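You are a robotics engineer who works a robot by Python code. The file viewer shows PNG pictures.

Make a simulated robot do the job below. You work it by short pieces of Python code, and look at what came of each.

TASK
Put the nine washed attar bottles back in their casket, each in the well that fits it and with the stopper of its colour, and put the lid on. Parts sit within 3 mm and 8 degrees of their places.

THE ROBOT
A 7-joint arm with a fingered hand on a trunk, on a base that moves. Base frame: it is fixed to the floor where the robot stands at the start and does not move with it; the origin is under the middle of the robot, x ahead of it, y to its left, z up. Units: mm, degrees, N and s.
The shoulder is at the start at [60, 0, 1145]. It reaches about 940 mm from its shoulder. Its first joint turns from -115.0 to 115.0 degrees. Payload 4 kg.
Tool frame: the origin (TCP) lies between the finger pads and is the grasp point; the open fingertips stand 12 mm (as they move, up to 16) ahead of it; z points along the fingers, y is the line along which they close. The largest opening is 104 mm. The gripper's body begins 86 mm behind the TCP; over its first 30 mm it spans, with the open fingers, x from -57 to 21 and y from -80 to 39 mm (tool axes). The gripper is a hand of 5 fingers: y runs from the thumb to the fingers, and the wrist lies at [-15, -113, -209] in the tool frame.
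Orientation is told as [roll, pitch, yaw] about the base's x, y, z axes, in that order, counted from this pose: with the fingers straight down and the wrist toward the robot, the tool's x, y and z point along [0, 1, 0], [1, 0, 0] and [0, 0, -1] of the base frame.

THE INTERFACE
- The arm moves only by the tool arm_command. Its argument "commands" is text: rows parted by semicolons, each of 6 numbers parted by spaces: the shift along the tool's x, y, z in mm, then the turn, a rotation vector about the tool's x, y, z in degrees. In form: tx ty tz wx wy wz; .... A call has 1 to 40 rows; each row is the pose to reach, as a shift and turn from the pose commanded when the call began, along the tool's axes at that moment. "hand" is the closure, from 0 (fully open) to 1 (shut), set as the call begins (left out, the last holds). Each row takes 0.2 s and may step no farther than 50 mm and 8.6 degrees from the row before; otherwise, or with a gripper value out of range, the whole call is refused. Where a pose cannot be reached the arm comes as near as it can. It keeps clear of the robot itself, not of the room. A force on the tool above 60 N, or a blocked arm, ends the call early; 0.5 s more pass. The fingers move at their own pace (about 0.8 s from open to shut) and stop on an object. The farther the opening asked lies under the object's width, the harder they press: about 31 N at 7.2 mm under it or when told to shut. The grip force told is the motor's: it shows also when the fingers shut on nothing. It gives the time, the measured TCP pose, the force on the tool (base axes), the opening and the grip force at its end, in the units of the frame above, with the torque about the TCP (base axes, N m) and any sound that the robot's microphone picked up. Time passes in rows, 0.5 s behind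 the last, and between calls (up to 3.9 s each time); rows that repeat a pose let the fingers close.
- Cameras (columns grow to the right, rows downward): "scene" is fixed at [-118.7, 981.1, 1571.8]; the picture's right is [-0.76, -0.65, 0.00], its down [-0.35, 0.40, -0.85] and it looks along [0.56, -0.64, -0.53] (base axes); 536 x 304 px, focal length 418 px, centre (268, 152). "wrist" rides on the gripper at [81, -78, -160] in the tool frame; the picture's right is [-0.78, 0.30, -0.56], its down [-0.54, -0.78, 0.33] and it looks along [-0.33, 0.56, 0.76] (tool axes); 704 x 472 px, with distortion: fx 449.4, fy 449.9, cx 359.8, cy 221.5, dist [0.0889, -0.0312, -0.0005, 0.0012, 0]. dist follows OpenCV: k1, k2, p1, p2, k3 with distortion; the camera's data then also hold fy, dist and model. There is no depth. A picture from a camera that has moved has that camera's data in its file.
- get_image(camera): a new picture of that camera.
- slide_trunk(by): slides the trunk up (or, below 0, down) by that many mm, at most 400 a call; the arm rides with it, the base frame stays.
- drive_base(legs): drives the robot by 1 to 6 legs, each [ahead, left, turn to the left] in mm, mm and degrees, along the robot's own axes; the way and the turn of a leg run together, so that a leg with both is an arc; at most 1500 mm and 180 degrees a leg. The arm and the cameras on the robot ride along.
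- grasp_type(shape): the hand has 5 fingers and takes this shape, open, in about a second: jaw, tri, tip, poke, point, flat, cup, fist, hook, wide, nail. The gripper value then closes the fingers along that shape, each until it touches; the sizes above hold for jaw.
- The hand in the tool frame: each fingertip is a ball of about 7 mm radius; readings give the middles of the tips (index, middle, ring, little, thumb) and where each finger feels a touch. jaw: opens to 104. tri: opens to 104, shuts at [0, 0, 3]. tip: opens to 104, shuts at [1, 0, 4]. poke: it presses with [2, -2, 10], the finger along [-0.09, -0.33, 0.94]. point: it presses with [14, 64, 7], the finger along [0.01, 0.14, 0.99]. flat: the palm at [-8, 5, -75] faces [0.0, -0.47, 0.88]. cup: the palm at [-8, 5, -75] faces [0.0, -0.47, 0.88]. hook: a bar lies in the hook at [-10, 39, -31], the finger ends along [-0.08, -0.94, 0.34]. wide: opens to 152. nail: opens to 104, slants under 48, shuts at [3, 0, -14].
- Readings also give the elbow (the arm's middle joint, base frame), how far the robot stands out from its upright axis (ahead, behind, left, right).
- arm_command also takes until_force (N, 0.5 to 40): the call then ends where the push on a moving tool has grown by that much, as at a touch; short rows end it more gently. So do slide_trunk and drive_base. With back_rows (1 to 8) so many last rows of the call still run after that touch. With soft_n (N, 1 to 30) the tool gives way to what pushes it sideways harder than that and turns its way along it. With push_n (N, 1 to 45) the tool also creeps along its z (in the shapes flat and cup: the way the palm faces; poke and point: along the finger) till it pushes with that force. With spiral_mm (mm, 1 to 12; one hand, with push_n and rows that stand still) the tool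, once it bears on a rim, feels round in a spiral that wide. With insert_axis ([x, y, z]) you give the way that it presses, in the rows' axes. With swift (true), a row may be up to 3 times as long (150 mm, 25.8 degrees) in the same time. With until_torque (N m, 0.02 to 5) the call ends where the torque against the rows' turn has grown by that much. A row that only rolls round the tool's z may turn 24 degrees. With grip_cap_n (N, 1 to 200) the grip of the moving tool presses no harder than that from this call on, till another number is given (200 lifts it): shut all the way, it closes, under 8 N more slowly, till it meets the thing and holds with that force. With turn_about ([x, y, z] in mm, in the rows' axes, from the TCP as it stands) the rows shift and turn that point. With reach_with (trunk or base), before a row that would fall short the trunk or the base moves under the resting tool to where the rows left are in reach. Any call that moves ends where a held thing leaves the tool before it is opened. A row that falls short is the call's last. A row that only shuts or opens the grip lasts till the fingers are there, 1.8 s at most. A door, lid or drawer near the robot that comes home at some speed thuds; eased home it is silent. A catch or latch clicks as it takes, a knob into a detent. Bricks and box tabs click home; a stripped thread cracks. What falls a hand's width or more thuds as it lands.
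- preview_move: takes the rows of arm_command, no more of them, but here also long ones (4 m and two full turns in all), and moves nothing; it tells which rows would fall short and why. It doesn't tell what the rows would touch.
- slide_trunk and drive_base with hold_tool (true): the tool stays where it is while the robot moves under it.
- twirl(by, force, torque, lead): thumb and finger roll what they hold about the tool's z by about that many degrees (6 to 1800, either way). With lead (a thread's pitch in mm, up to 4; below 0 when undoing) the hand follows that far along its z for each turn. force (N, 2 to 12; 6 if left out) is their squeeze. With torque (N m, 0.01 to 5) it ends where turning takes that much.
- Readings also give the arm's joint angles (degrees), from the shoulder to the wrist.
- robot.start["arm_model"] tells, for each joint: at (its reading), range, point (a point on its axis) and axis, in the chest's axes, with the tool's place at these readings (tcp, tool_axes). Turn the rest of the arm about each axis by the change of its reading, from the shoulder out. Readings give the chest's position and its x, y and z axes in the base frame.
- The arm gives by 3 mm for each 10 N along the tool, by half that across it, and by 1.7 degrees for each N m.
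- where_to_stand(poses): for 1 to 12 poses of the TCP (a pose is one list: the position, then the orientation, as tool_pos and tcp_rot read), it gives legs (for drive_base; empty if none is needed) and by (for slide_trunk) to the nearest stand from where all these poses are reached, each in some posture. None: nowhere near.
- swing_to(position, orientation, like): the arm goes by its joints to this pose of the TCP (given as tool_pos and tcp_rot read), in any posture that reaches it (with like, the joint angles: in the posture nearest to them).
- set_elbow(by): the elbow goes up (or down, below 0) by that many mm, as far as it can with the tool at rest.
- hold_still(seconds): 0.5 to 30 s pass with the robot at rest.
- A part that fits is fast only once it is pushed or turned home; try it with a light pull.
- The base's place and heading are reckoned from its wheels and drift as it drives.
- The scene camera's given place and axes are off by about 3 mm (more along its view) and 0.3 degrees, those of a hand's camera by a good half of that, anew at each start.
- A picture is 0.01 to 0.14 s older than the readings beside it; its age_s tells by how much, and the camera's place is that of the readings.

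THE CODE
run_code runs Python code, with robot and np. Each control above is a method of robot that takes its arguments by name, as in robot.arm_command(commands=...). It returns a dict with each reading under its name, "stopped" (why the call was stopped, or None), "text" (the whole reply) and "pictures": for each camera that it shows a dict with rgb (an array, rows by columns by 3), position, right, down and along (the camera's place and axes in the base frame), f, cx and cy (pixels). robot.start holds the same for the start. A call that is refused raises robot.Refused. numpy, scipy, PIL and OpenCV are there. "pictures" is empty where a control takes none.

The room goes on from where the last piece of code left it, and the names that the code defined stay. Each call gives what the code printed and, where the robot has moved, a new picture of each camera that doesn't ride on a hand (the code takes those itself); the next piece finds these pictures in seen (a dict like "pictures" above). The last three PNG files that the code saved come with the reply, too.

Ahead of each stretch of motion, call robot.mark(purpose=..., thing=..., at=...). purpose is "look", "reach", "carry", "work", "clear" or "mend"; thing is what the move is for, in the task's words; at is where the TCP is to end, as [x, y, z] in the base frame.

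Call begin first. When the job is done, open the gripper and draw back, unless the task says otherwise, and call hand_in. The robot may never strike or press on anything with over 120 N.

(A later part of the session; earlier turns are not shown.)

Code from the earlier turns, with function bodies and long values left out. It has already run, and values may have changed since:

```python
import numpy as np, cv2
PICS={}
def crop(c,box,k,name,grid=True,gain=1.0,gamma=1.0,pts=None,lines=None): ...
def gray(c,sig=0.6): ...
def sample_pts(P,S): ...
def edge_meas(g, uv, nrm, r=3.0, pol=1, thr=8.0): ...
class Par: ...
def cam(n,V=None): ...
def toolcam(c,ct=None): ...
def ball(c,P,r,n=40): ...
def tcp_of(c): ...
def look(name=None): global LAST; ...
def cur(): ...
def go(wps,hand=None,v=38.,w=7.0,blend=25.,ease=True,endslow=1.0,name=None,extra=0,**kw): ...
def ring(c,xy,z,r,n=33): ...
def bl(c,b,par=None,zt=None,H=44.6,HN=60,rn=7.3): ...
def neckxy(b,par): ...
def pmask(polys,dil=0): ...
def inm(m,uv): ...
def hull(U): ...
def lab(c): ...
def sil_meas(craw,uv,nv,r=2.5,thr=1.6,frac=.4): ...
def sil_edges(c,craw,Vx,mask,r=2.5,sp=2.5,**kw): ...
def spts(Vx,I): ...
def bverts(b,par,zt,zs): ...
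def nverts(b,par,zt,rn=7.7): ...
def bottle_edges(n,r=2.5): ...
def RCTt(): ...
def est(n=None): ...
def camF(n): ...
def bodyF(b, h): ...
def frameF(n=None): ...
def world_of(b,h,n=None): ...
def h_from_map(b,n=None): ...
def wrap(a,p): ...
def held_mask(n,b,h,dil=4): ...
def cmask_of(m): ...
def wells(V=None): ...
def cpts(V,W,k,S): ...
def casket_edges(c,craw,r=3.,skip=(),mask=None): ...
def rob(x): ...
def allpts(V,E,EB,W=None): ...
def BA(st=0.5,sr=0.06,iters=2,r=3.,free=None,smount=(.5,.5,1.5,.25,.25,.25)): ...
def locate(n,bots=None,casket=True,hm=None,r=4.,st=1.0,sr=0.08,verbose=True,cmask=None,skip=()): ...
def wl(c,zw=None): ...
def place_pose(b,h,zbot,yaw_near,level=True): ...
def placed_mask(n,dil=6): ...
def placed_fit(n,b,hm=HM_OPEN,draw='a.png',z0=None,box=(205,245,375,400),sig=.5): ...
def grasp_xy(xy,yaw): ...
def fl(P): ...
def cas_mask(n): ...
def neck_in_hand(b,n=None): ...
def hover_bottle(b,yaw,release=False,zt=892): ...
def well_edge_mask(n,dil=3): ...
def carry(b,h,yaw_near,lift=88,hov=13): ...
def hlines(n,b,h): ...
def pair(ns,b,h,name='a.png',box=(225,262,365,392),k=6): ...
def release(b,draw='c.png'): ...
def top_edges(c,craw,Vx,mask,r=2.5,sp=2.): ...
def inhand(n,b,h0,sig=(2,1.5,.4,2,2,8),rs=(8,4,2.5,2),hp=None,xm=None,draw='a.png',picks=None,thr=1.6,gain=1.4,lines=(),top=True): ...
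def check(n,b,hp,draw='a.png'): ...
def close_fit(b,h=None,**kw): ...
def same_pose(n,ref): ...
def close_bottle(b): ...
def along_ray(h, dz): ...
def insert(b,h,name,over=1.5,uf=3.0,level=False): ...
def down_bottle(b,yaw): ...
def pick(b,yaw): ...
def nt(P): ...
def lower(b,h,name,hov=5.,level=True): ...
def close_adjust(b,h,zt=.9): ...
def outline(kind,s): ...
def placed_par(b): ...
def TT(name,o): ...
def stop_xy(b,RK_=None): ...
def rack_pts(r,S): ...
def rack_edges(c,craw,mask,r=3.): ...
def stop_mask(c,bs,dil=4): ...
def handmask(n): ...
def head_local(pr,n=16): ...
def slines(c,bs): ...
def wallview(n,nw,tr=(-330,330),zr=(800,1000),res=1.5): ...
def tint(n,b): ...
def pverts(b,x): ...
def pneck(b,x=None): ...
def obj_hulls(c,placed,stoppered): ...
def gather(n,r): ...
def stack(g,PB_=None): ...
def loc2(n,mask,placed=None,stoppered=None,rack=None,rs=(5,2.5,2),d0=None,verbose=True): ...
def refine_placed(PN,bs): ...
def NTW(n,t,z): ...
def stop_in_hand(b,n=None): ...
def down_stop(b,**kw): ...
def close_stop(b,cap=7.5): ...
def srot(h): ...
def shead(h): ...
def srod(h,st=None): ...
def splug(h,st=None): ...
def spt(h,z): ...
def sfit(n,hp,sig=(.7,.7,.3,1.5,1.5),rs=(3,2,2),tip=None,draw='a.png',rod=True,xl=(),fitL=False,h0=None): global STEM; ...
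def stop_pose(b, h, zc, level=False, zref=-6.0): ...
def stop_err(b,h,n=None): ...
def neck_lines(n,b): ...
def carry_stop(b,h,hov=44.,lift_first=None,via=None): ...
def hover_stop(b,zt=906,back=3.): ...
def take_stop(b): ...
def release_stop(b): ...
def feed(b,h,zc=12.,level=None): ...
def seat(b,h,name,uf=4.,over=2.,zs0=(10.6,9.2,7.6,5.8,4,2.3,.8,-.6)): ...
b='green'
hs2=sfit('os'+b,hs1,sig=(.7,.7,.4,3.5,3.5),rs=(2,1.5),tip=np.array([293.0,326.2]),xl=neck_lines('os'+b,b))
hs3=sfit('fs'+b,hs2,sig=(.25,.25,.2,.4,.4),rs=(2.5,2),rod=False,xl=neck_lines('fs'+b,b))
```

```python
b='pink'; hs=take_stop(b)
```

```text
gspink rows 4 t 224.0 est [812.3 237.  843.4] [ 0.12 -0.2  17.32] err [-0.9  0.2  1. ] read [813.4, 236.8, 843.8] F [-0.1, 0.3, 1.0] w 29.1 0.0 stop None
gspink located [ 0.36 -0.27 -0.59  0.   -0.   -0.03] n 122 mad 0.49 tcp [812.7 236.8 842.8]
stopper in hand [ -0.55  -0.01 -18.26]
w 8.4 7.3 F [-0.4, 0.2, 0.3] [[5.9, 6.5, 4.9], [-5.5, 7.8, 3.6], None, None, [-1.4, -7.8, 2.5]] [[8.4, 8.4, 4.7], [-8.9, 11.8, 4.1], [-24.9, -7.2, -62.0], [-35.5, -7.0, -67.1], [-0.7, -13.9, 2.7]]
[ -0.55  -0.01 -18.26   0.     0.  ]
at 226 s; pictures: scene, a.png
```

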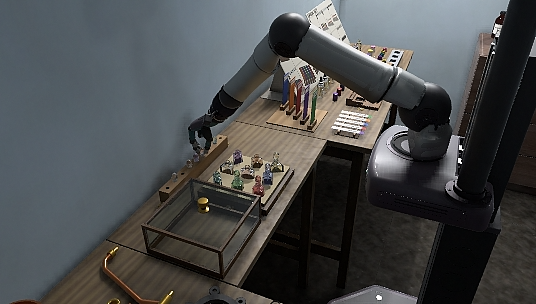

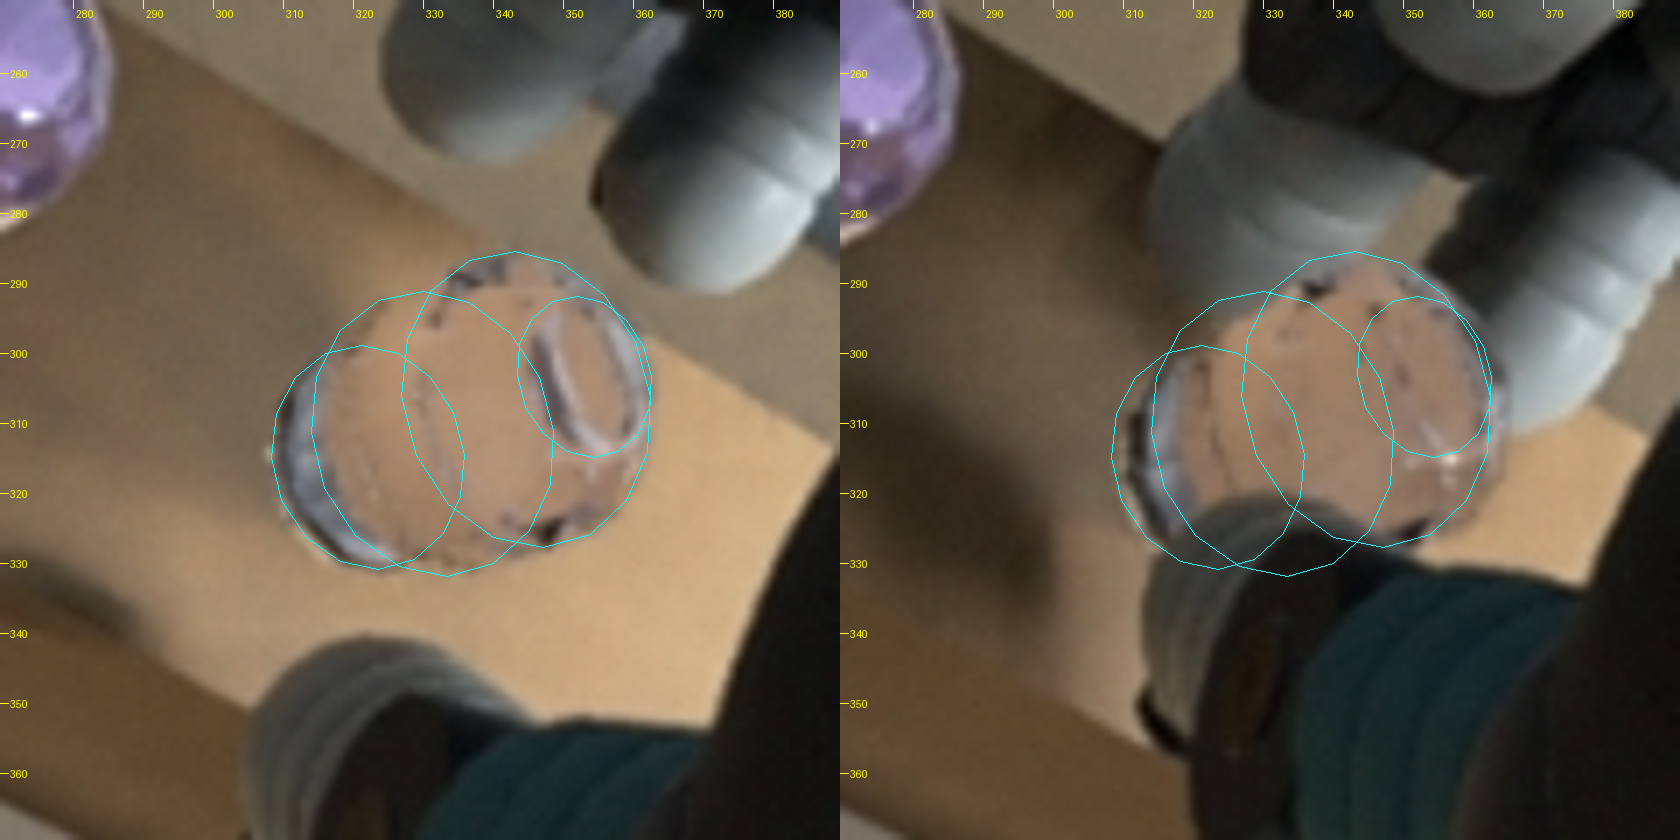

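```python
hs1=sfit('cs'+b,hs,sig=(.7,.7,.4,3,3),rs=(4,3,2),rod=False,draw=None)
carry_stop(b,hs1)
hs2=sfit('os'+b,hs1,sig=(.7,.7,.4,2.5,2.5),rs=(3,2.5,2),xl=neck_lines('os'+b,b)); stop_err(b,hs2)
crop(PICS['os'+b],(0,60,480,472),3,'b.png',gain=1.15)
```

```text
cspink stopper in hand [ -0.56  -0.87 -18.15   1.83  -0.23] n 18 0 mad 0.54
ospink rows 12 t 228.8 est [622.9 221.9 916.7] [-0.16  0.03 17.34] err [-0.8  1.9  2.6] read [623.5, 221.7, 917.3] F [0.1, -0.5, 0.9] w 8.7 7.7 stop None
ospink located [ 0.62  0.12 -0.7   0.01  0.   -0.02] n 310 mad 0.21 tcp [623.5 222.  916. ]
ospink stopper in hand [ -1.34  -1.29 -18.21   2.28   1.68] n 19 32 mad 0.66
collar [-0.73  0.9  45.77] plug end [-1.06  1.12 37.48] tip [-2.08  1.8  11.75]
at 229 s; pictures: scene, a.png, b.png
```

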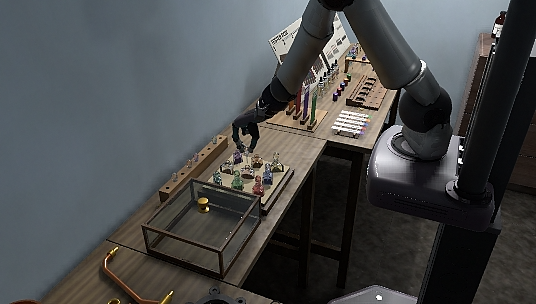

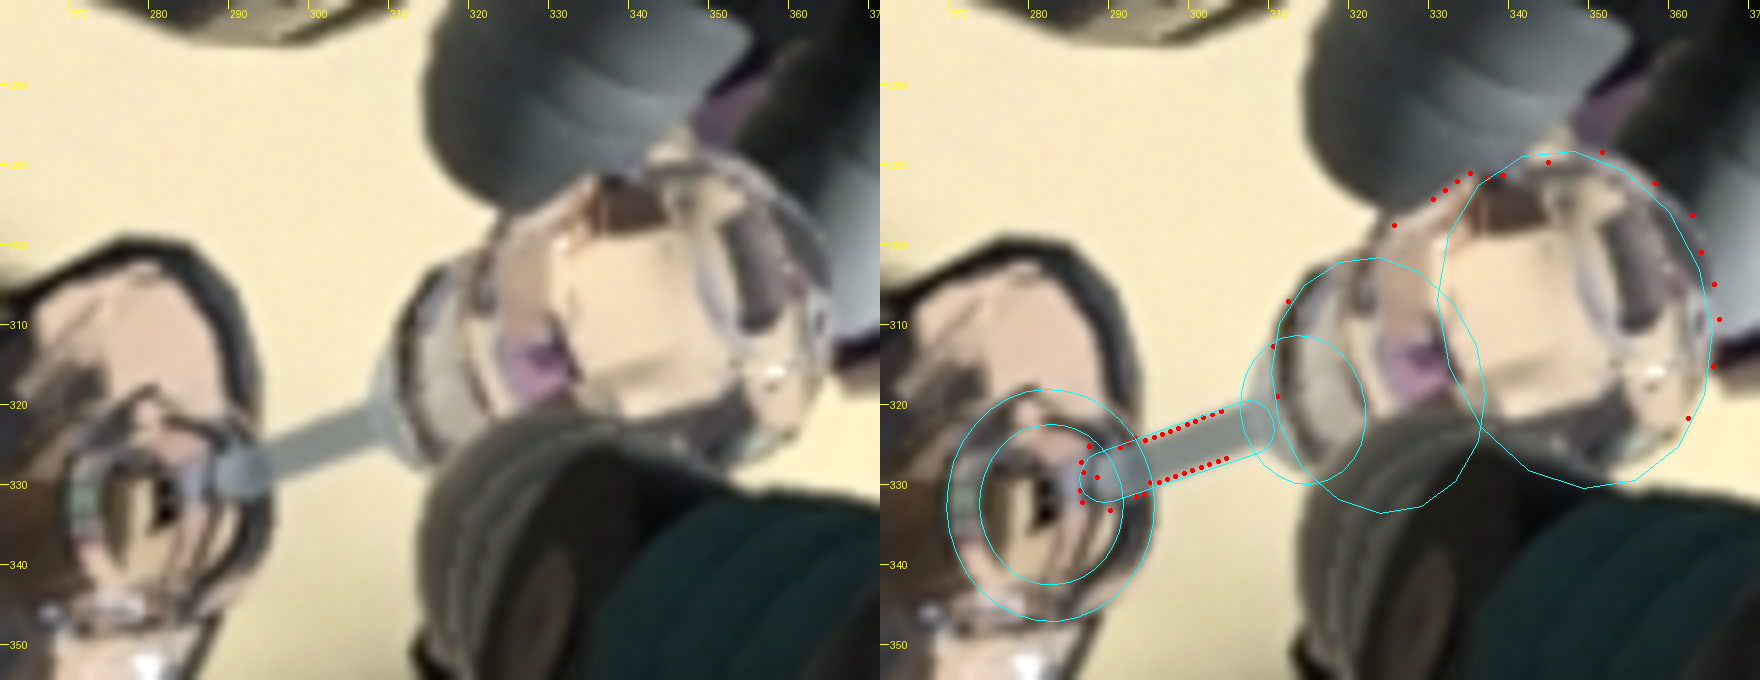

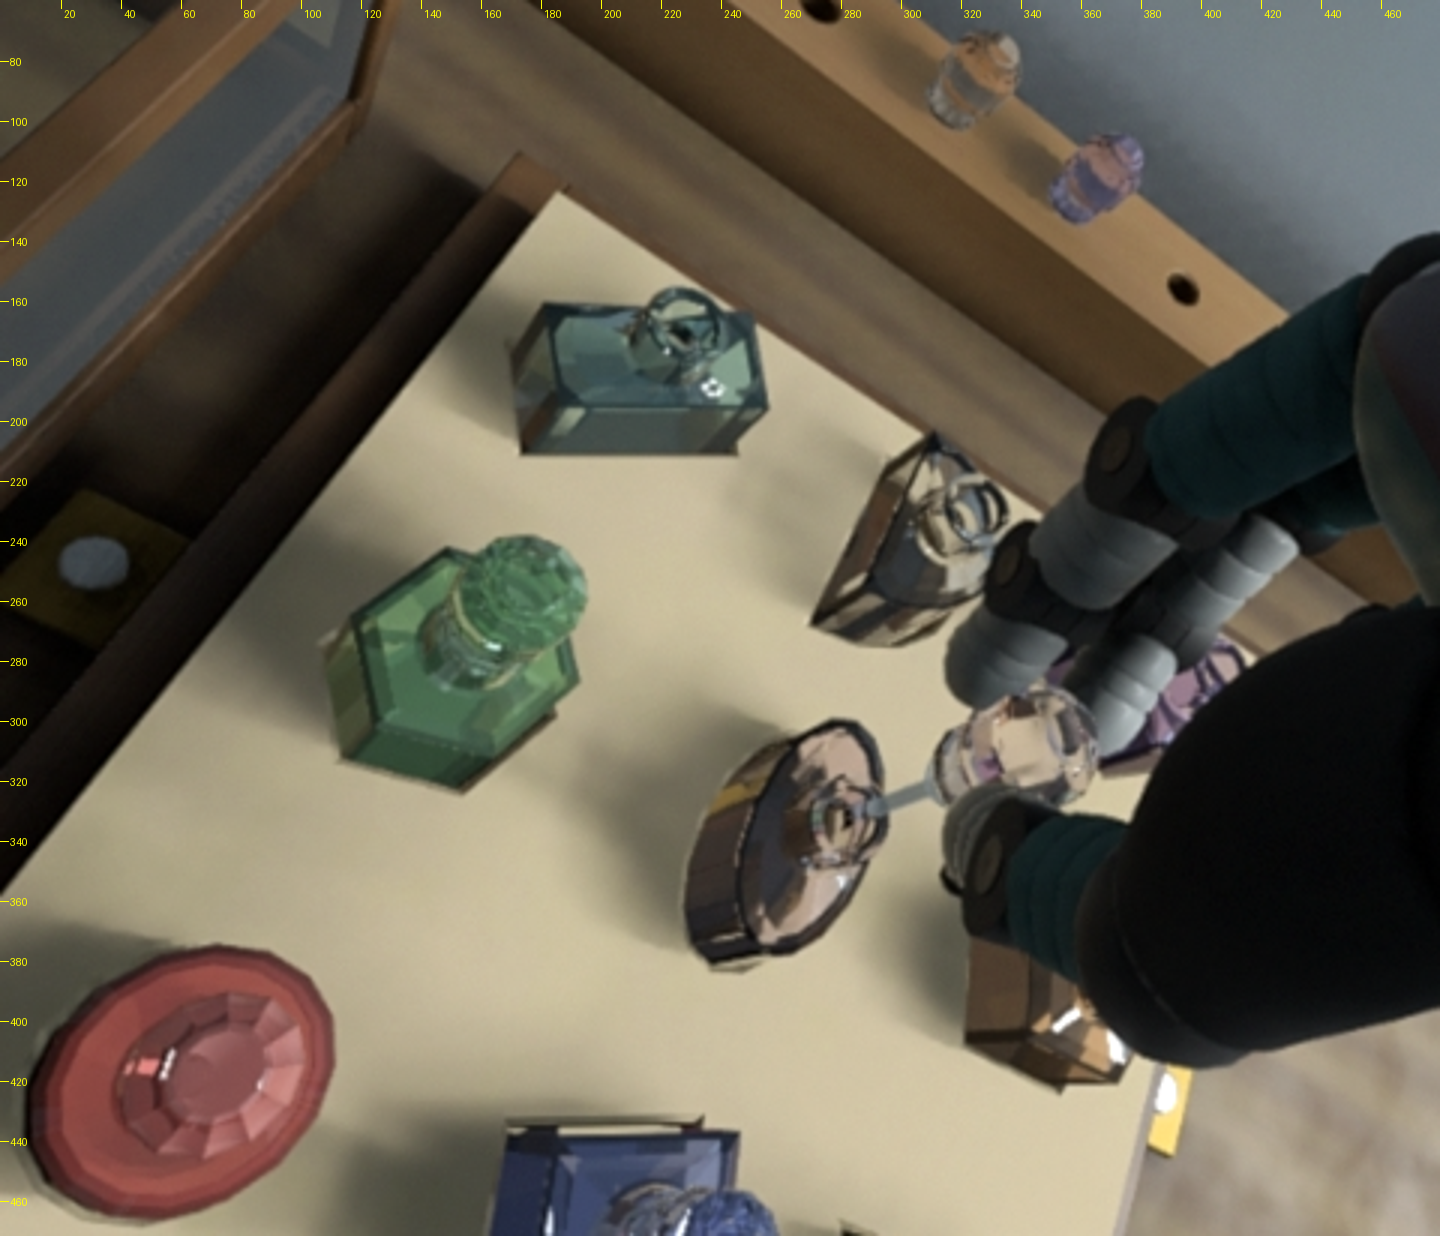

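```python
def col(n,u,v,r=2): return PICS[n]['rgb'][v-r:v+r+1,u-r:u+r+1].reshape(-1,3).mean(0)
cr=col('ospink',300,290); print('cream',cr,'stopper',(col('ospink',341,308)/cr).round(3),'bottle',(col('ospink',281,310)/cr).round(3))
hs2=sfit('os'+b,hs1,sig=(.7,.7,.4,3.5,3.5),rs=(2,1.5),tip=np.array([291.6,328.6]),xl=neck_lines('os'+b,b)); stop_err(b,hs2)
```

```text
cream [178.32 167.36 140.68] stopper [0.972 0.946 0.957] bottle [0.916 0.857 0.901]
ospink stopper in hand [ -0.81  -1.26 -18.13   0.7    1.39] n 16 29 mad 0.59
collar [-0.24  1.09 45.85] plug end [-0.46  1.1  37.55] tip [-1.14  1.15 11.81]
at 229 s; pictures: a.png
```

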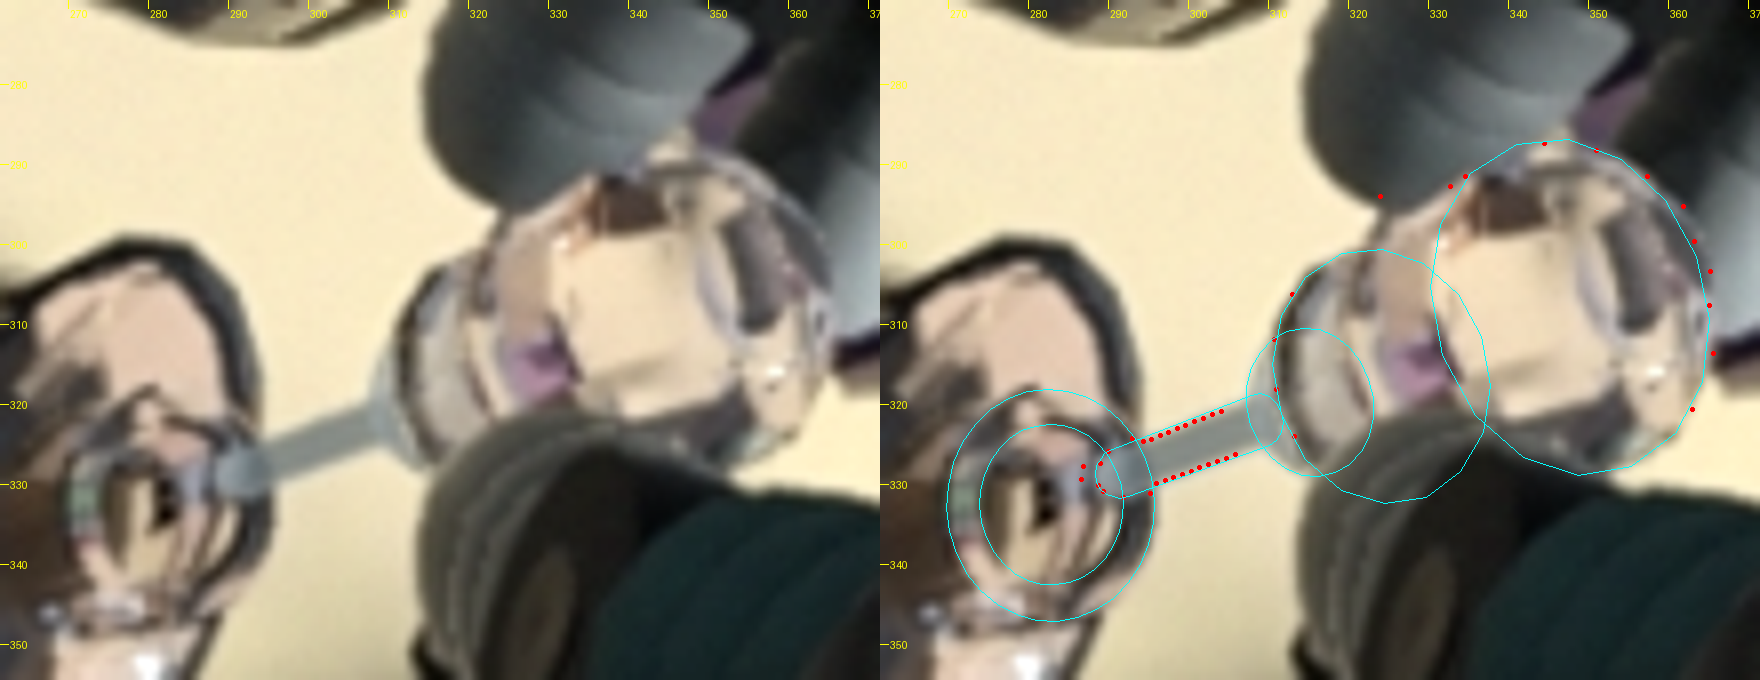

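```python
feed(b,hs2)
hs3=sfit('fs'+b,hs2,sig=(.25,.25,.2,.4,.4),rs=(2.5,2),rod=False,xl=neck_lines('fs'+b,b)); stop_err(b,hs3)
```

```text
fspink rows 6 t 230.8 est [622.3 220.6 880.7] [-0.14  0.13 17.41] err [-1.6 -0.2 -1.4] read [622.6, 219.2, 882.7] F [0.2, 0.8, 0.4] w 8.7 7.6 stop None
fspink located [ 1.45 -0.3  -0.07  0.03 -0.02 -0.07] n 309 mad 0.3 tcp [623.7 220.2 880.7]
collar [ 0.01 -0.73 10.52] plug end [-0.23 -0.71  2.23] tip [ -0.95  -0.67 -23.52]
fspink stopper in hand [ -0.81  -1.34 -18.1    0.79   1.4 ] n 17 0 mad 0.91
collar [ 0.03 -0.8  10.55] plug end [-0.21 -0.78  2.26] tip [ -0.95  -0.7  -23.49]
at 231 s; pictures: scene, a.png
```

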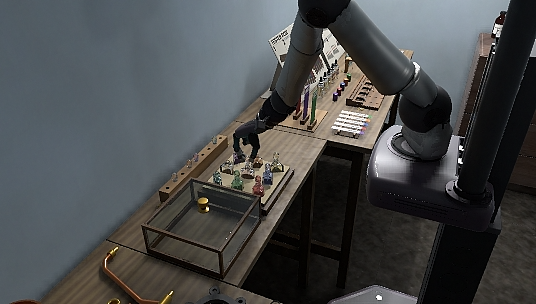

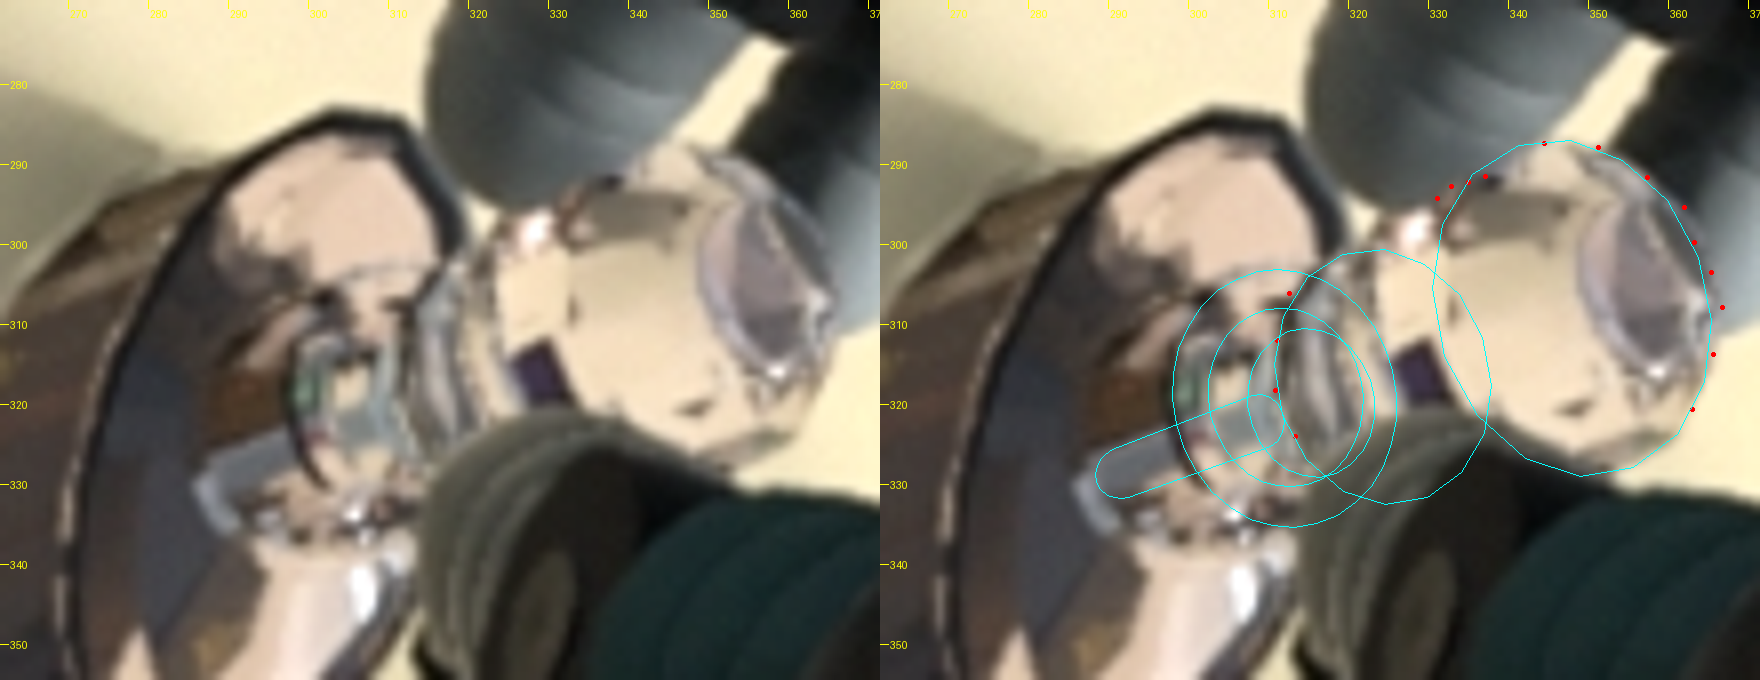

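```python
seat(b,hs3,'ss'+b,zs0=(9.8,8.8,7.4,5.8,4,2.3,.8,-.6))
```

```text
sspink located [ 0.92  1.18 -0.18 -0.02  0.01 -0.07] n 301 mad 0.27 tcp [623.6 221.2 870.7]
t 233.4 stop stopped in row 9: the force on the tool changed by as much as was asked; the commanded pose now lies on the row's line, as far along as the tool got F [0.6, 0.2, 0.6] w 8.6 7.6 HEARD snap
collar [-0.17  0.14  0.55] plug end [-0.41  0.16 -7.74] tip [ -1.16   0.21 -33.48]
at 233 s; pictures: scene, a.png
```

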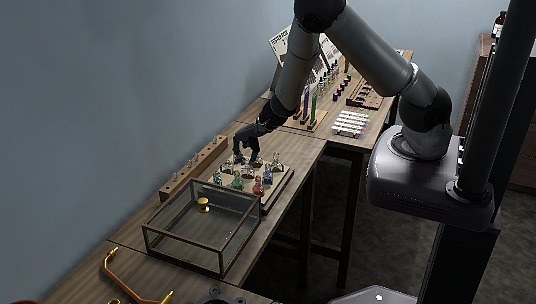

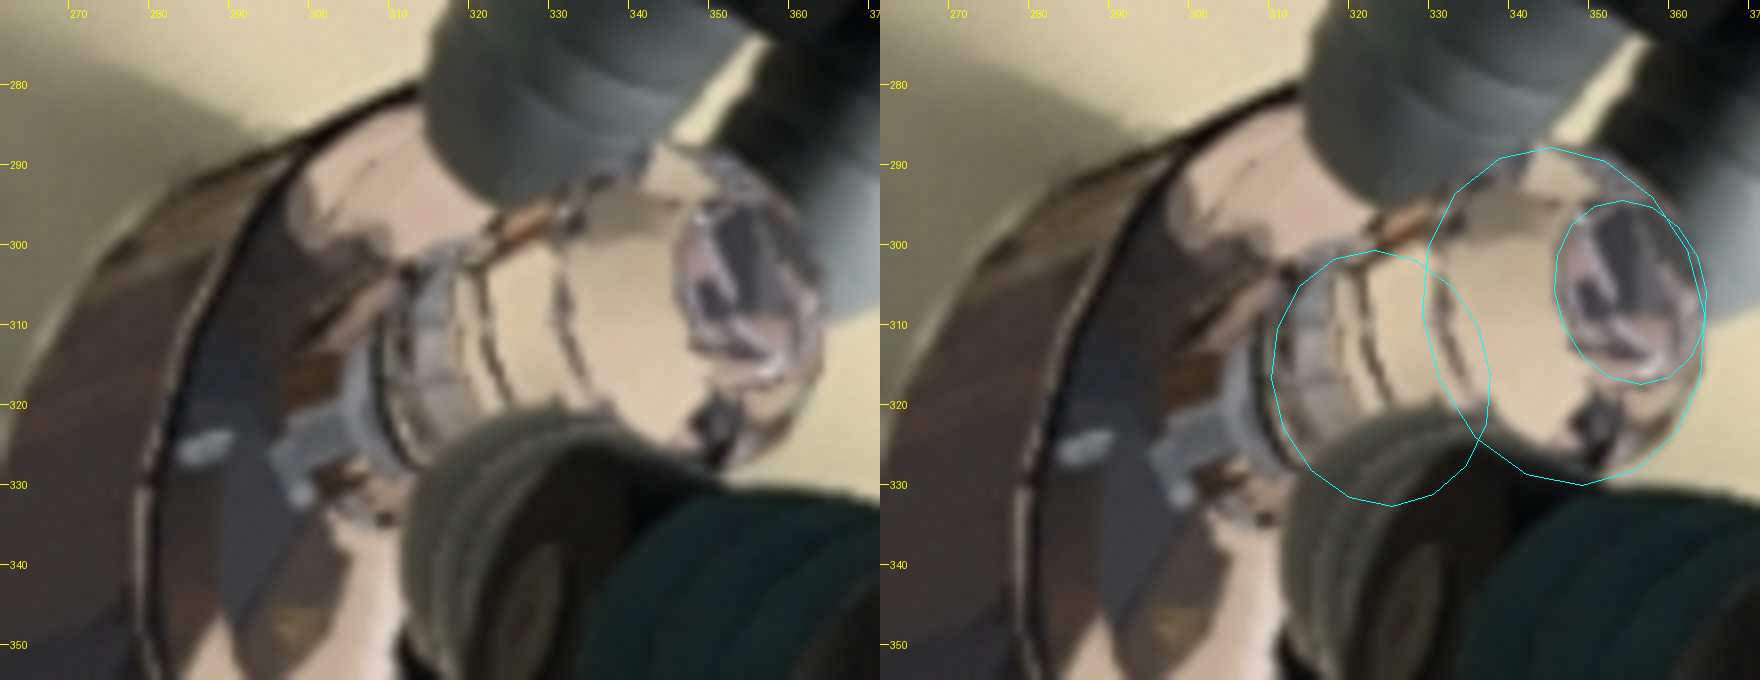

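```python
if release_stop('pink'): hover_stop('orange')
```

```text
rspink located [ 0.9   1.2  -0.22 -0.02  0.   -0.06] n 311 mad 0.25 tcp [623.5 221.3 870.6]
F [-0.8, -0.3, 0.2] w 28.1
hsorange rows 10 t 237.4 est [785.7 311.3 866.4] [ 0.1  -0.22 17.39] err [-0.9 -1.  -0.1] read [786.7, 313.6, 867.1] F [-0.1, 0.8, -0.5] w 28.1 0.1 stop None
hsorange located [ 1.91  0.58  0.01 -0.02 -0.02 -0.04] n 120 mad 0.22 tcp [787.7 311.9 866.4]
stopper in hand [  0.95   0.75 -41.86]
at 237 s; pictures: scene, b.png, a.png
```

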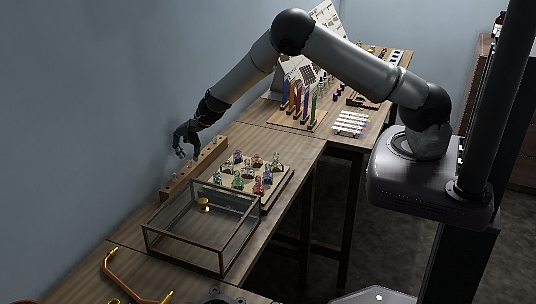

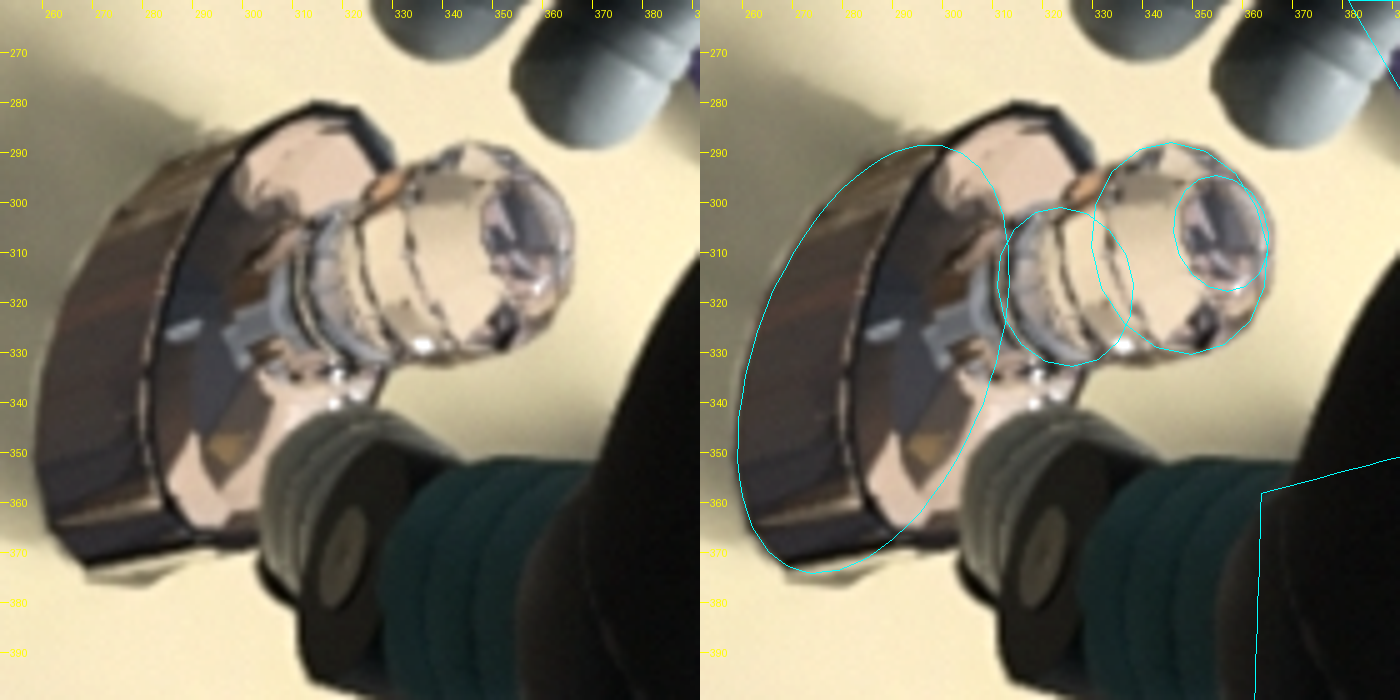

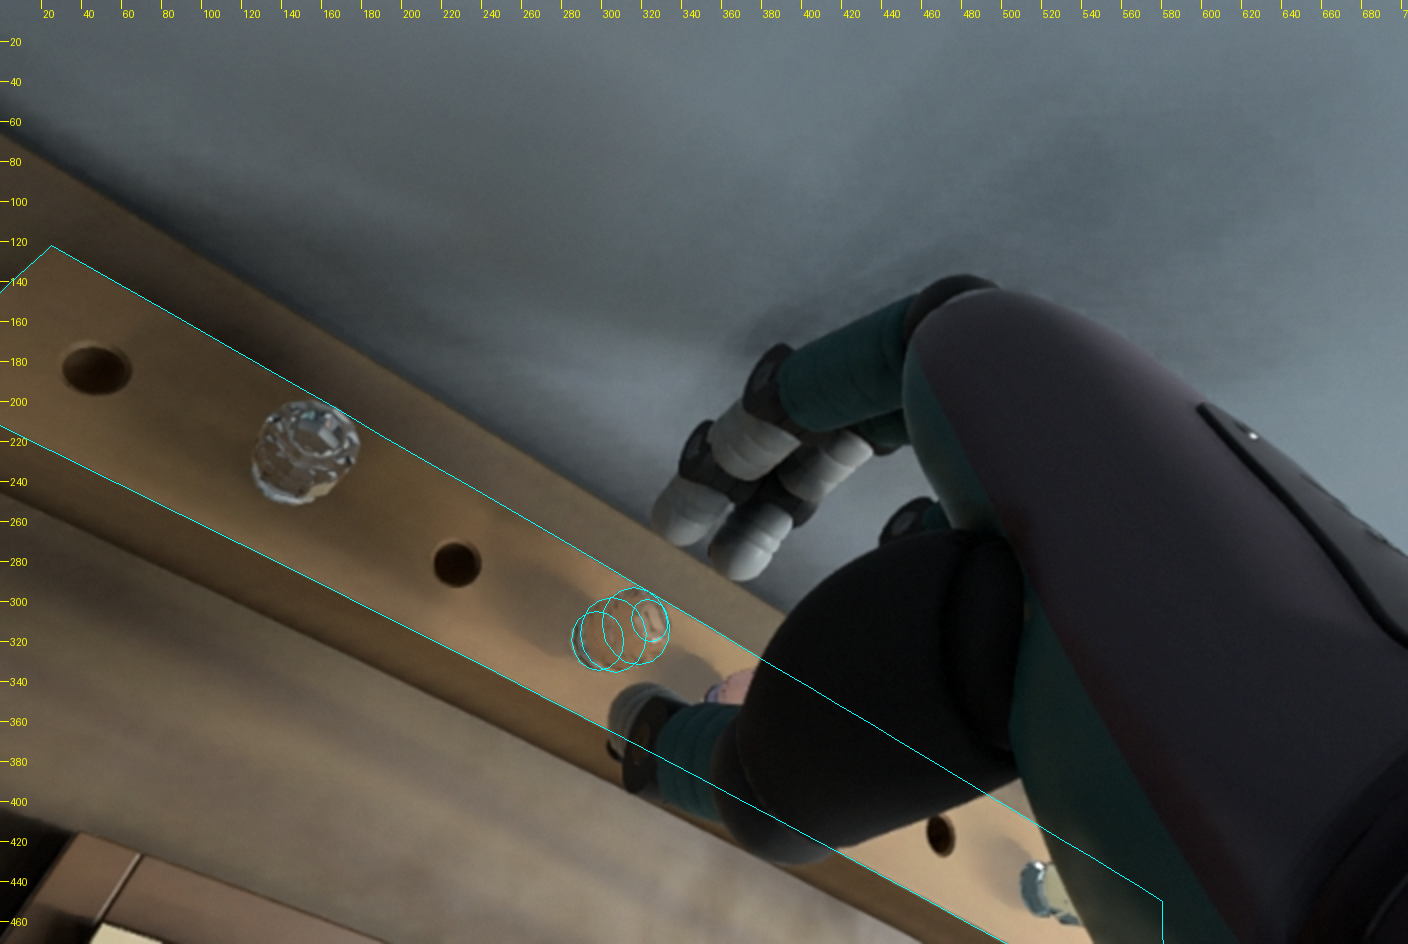

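```python
b='orange'; hs=take_stop(b)
```

```text
gsorange rows 4 t 238.5 est [786.5 313.4 843.5] [ 0.07 -0.29 17.31] err [-3.   0.1  1. ] read [788.5, 314.1, 843.3] F [-0.2, -0.2, 1.2] w 28.1 0.1 stop None
gsorange located [ 2.45  0.33 -0.08 -0.03 -0.02 -0.01] n 104 mad 0.28 tcp [789.1 313.7 843.5]
stopper in hand [ -0.86  -0.49 -18.91]
w 9.4 7.1 F [-0.3, -0.8, -0.4] [[5.3, 8.0, 3.9], [-6.3, 9.8, 3.7], None, None, [-2.1, -7.1, 2.6]] [[9.1, 10.7, 3.4], [-9.4, 14.6, 3.7], [-25.1, -7.3, -61.3], [-35.5, -6.3, -67.5], [0.3, -11.9, 3.5]]
[ -0.86  -0.49 -18.91   0.     0.  ]
at 240 s; pictures: scene, a.png
```

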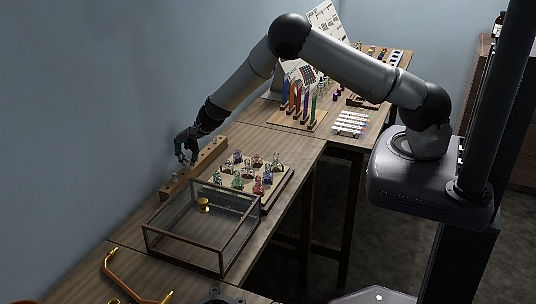

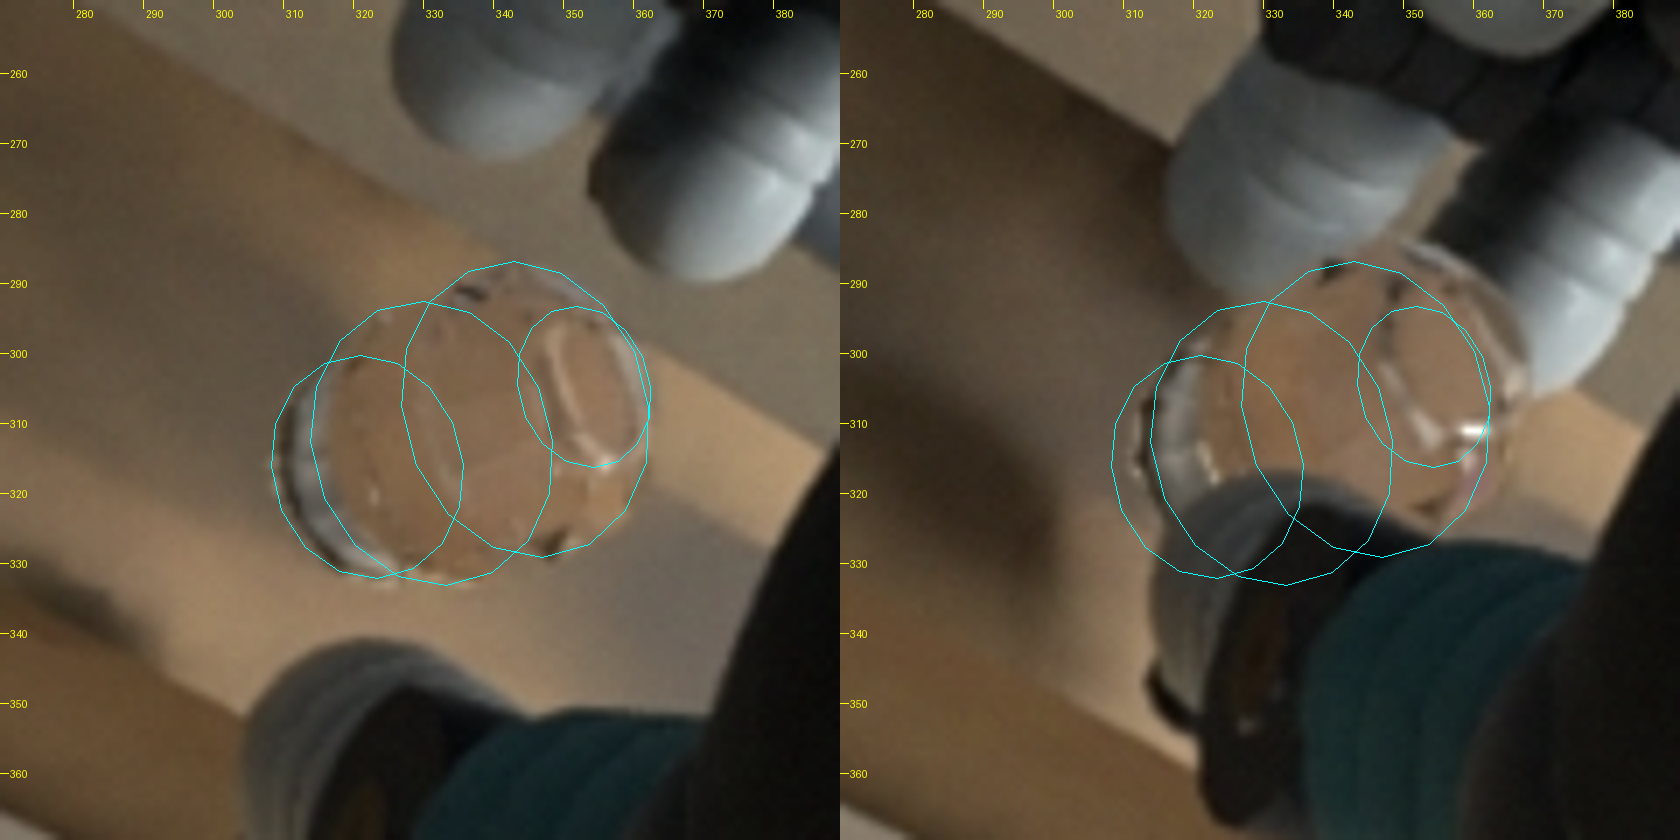

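```python
hs1=sfit('cs'+b,hs,sig=(1,1,.4,3,3),rs=(5,4,3,2),rod=False,draw='b.png',h0=hs+[1.2,-1,0,1,2])
carry_stop(b,hs1)
hs2=sfit('os'+b,hs1,sig=(.7,.7,.4,2.5,2.5),rs=(3,2.5,2),xl=neck_lines('os'+b,b)); stop_err(b,hs2)
```

```text
csorange stopper in hand [  0.25  -1.67 -18.74   2.45   4.17] n 22 0 mad 0.77
osorange rows 13 t 243.4 est [642.6 156.4 915.5] [ 0.35  0.26 17.34] err [-1.2  0.4  0.5] read [643.1, 155.6, 915.0] F [-0.7, 0.8, 0.6] w 9.5 7.3 stop None
osorange located [ 0.16 -0.72 -0.16  0.06  0.02  0.01] n 452 mad 0.29 tcp [642.6 155.6 915.2]
osorange stopper in hand [  0.48  -1.94 -18.67   1.53   3.48] n 22 31 mad 0.46
collar [ 0.21 -0.87 44.23] plug end [-0.4  -0.78 35.95] tip [-2.28 -0.49 10.27]
at 243 s; pictures: scene, b.png, a.png
```

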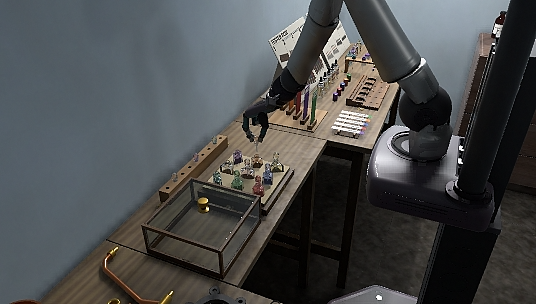

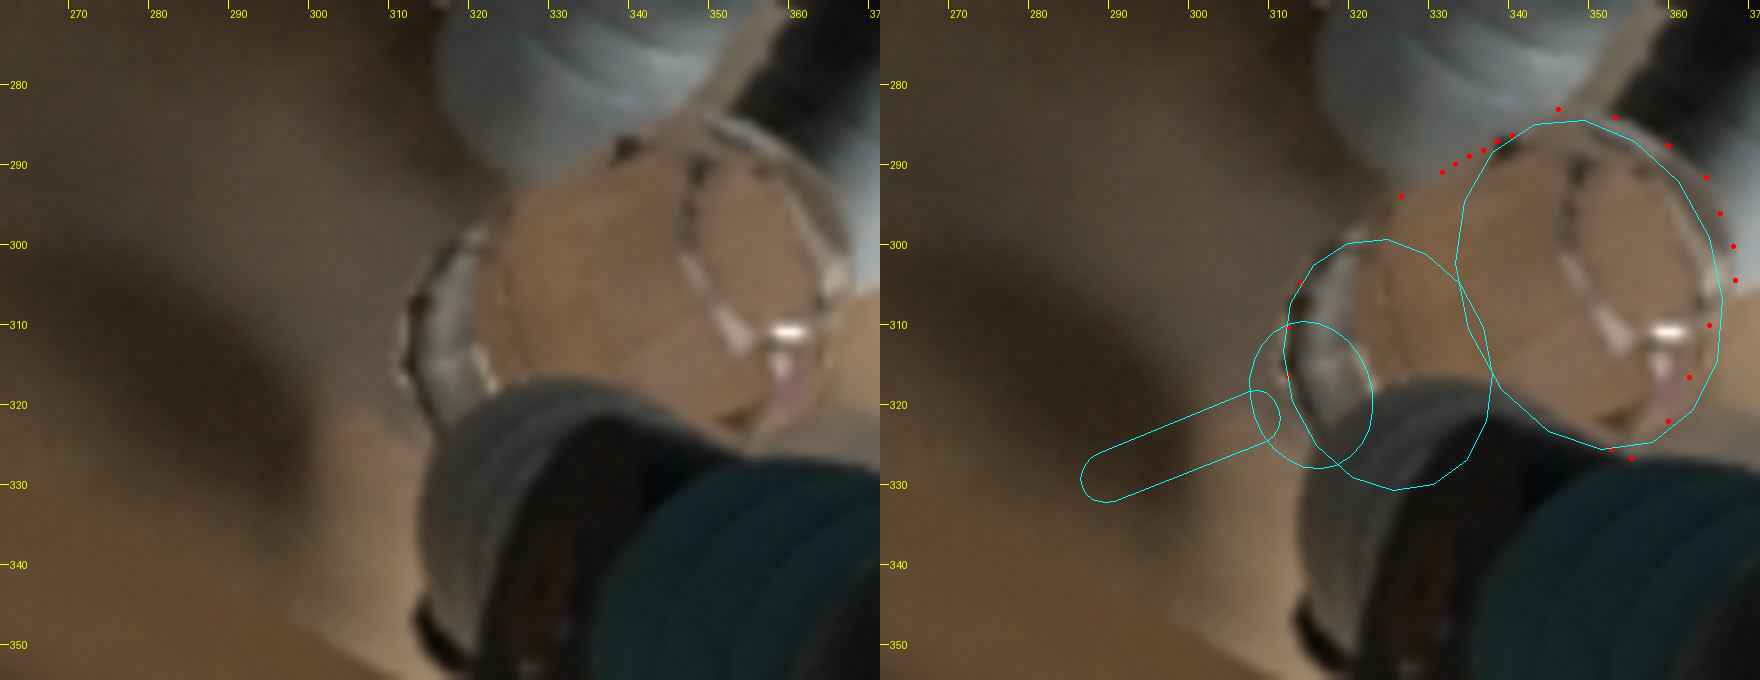

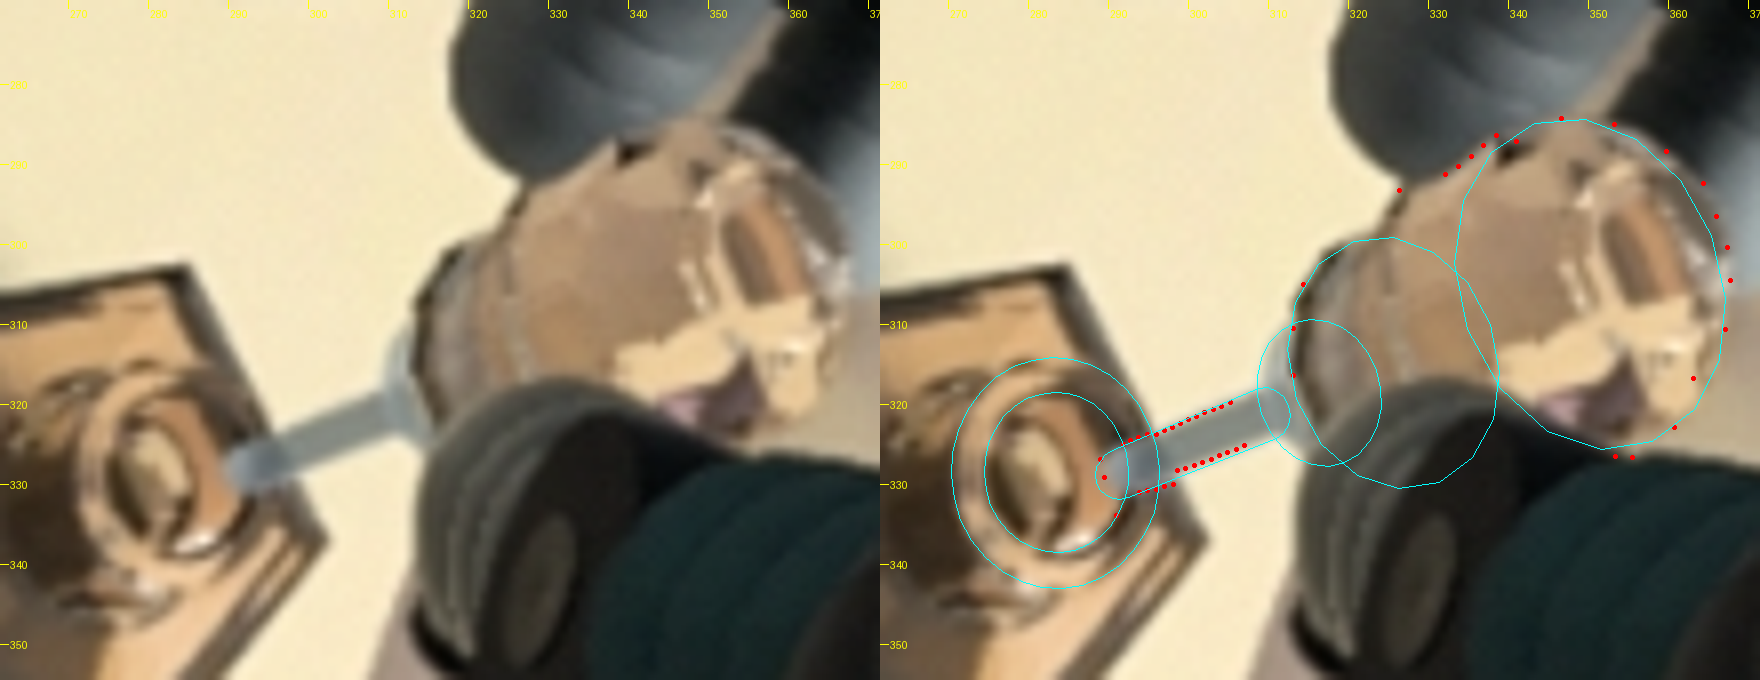

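```python
hs2=sfit('os'+b,hs1,sig=(.7,.7,.4,3.5,3.5),rs=(2,1.5),tip=np.array([292.4,328.4]),draw='b.png',xl=neck_lines('os'+b,b)); stop_err(b,hs2)
feed(b,hs2)
hs3=sfit('fs'+b,hs2,sig=(.25,.25,.2,.4,.4),rs=(2.5,2),rod=False,xl=neck_lines('fs'+b,b)); stop_err(b,hs3)
```

```text
osorange stopper in hand [  0.59  -2.03 -18.63   1.08   2.92] n 21 30 mad 0.47
collar [ 0.34 -0.93 44.27] plug end [-0.17 -0.87 35.98] tip [-1.75 -0.7  10.28]
fsorange rows 7 t 245.4 est [641.7 156.1 884.1] [-1.22 -2.75 17.39] err [ 0.6 -0.6  1.2] read [642.2, 156.4, 884.8] F [-0.2, -0.9, -0.3] w 9.2 7.6 stop None
fsorange located [ 0.33  0.14 -0.24  0.06 -0.   -0.02] n 375 mad 0.19 tcp [641.9 156.1 883.8]
collar [ 0.69 -0.62 12.95] plug end [ 0.67 -0.65  4.65] tip [  0.6   -0.74 -21.11]
fsorange stopper in hand [  0.59  -2.02 -18.62   1.08   2.95] n 22 0 mad 0.63
collar [ 0.69 -0.61 12.95] plug end [ 0.67 -0.64  4.65] tip [  0.59  -0.74 -21.1 ]
at 245 s; pictures: scene, b.png, a.png
```

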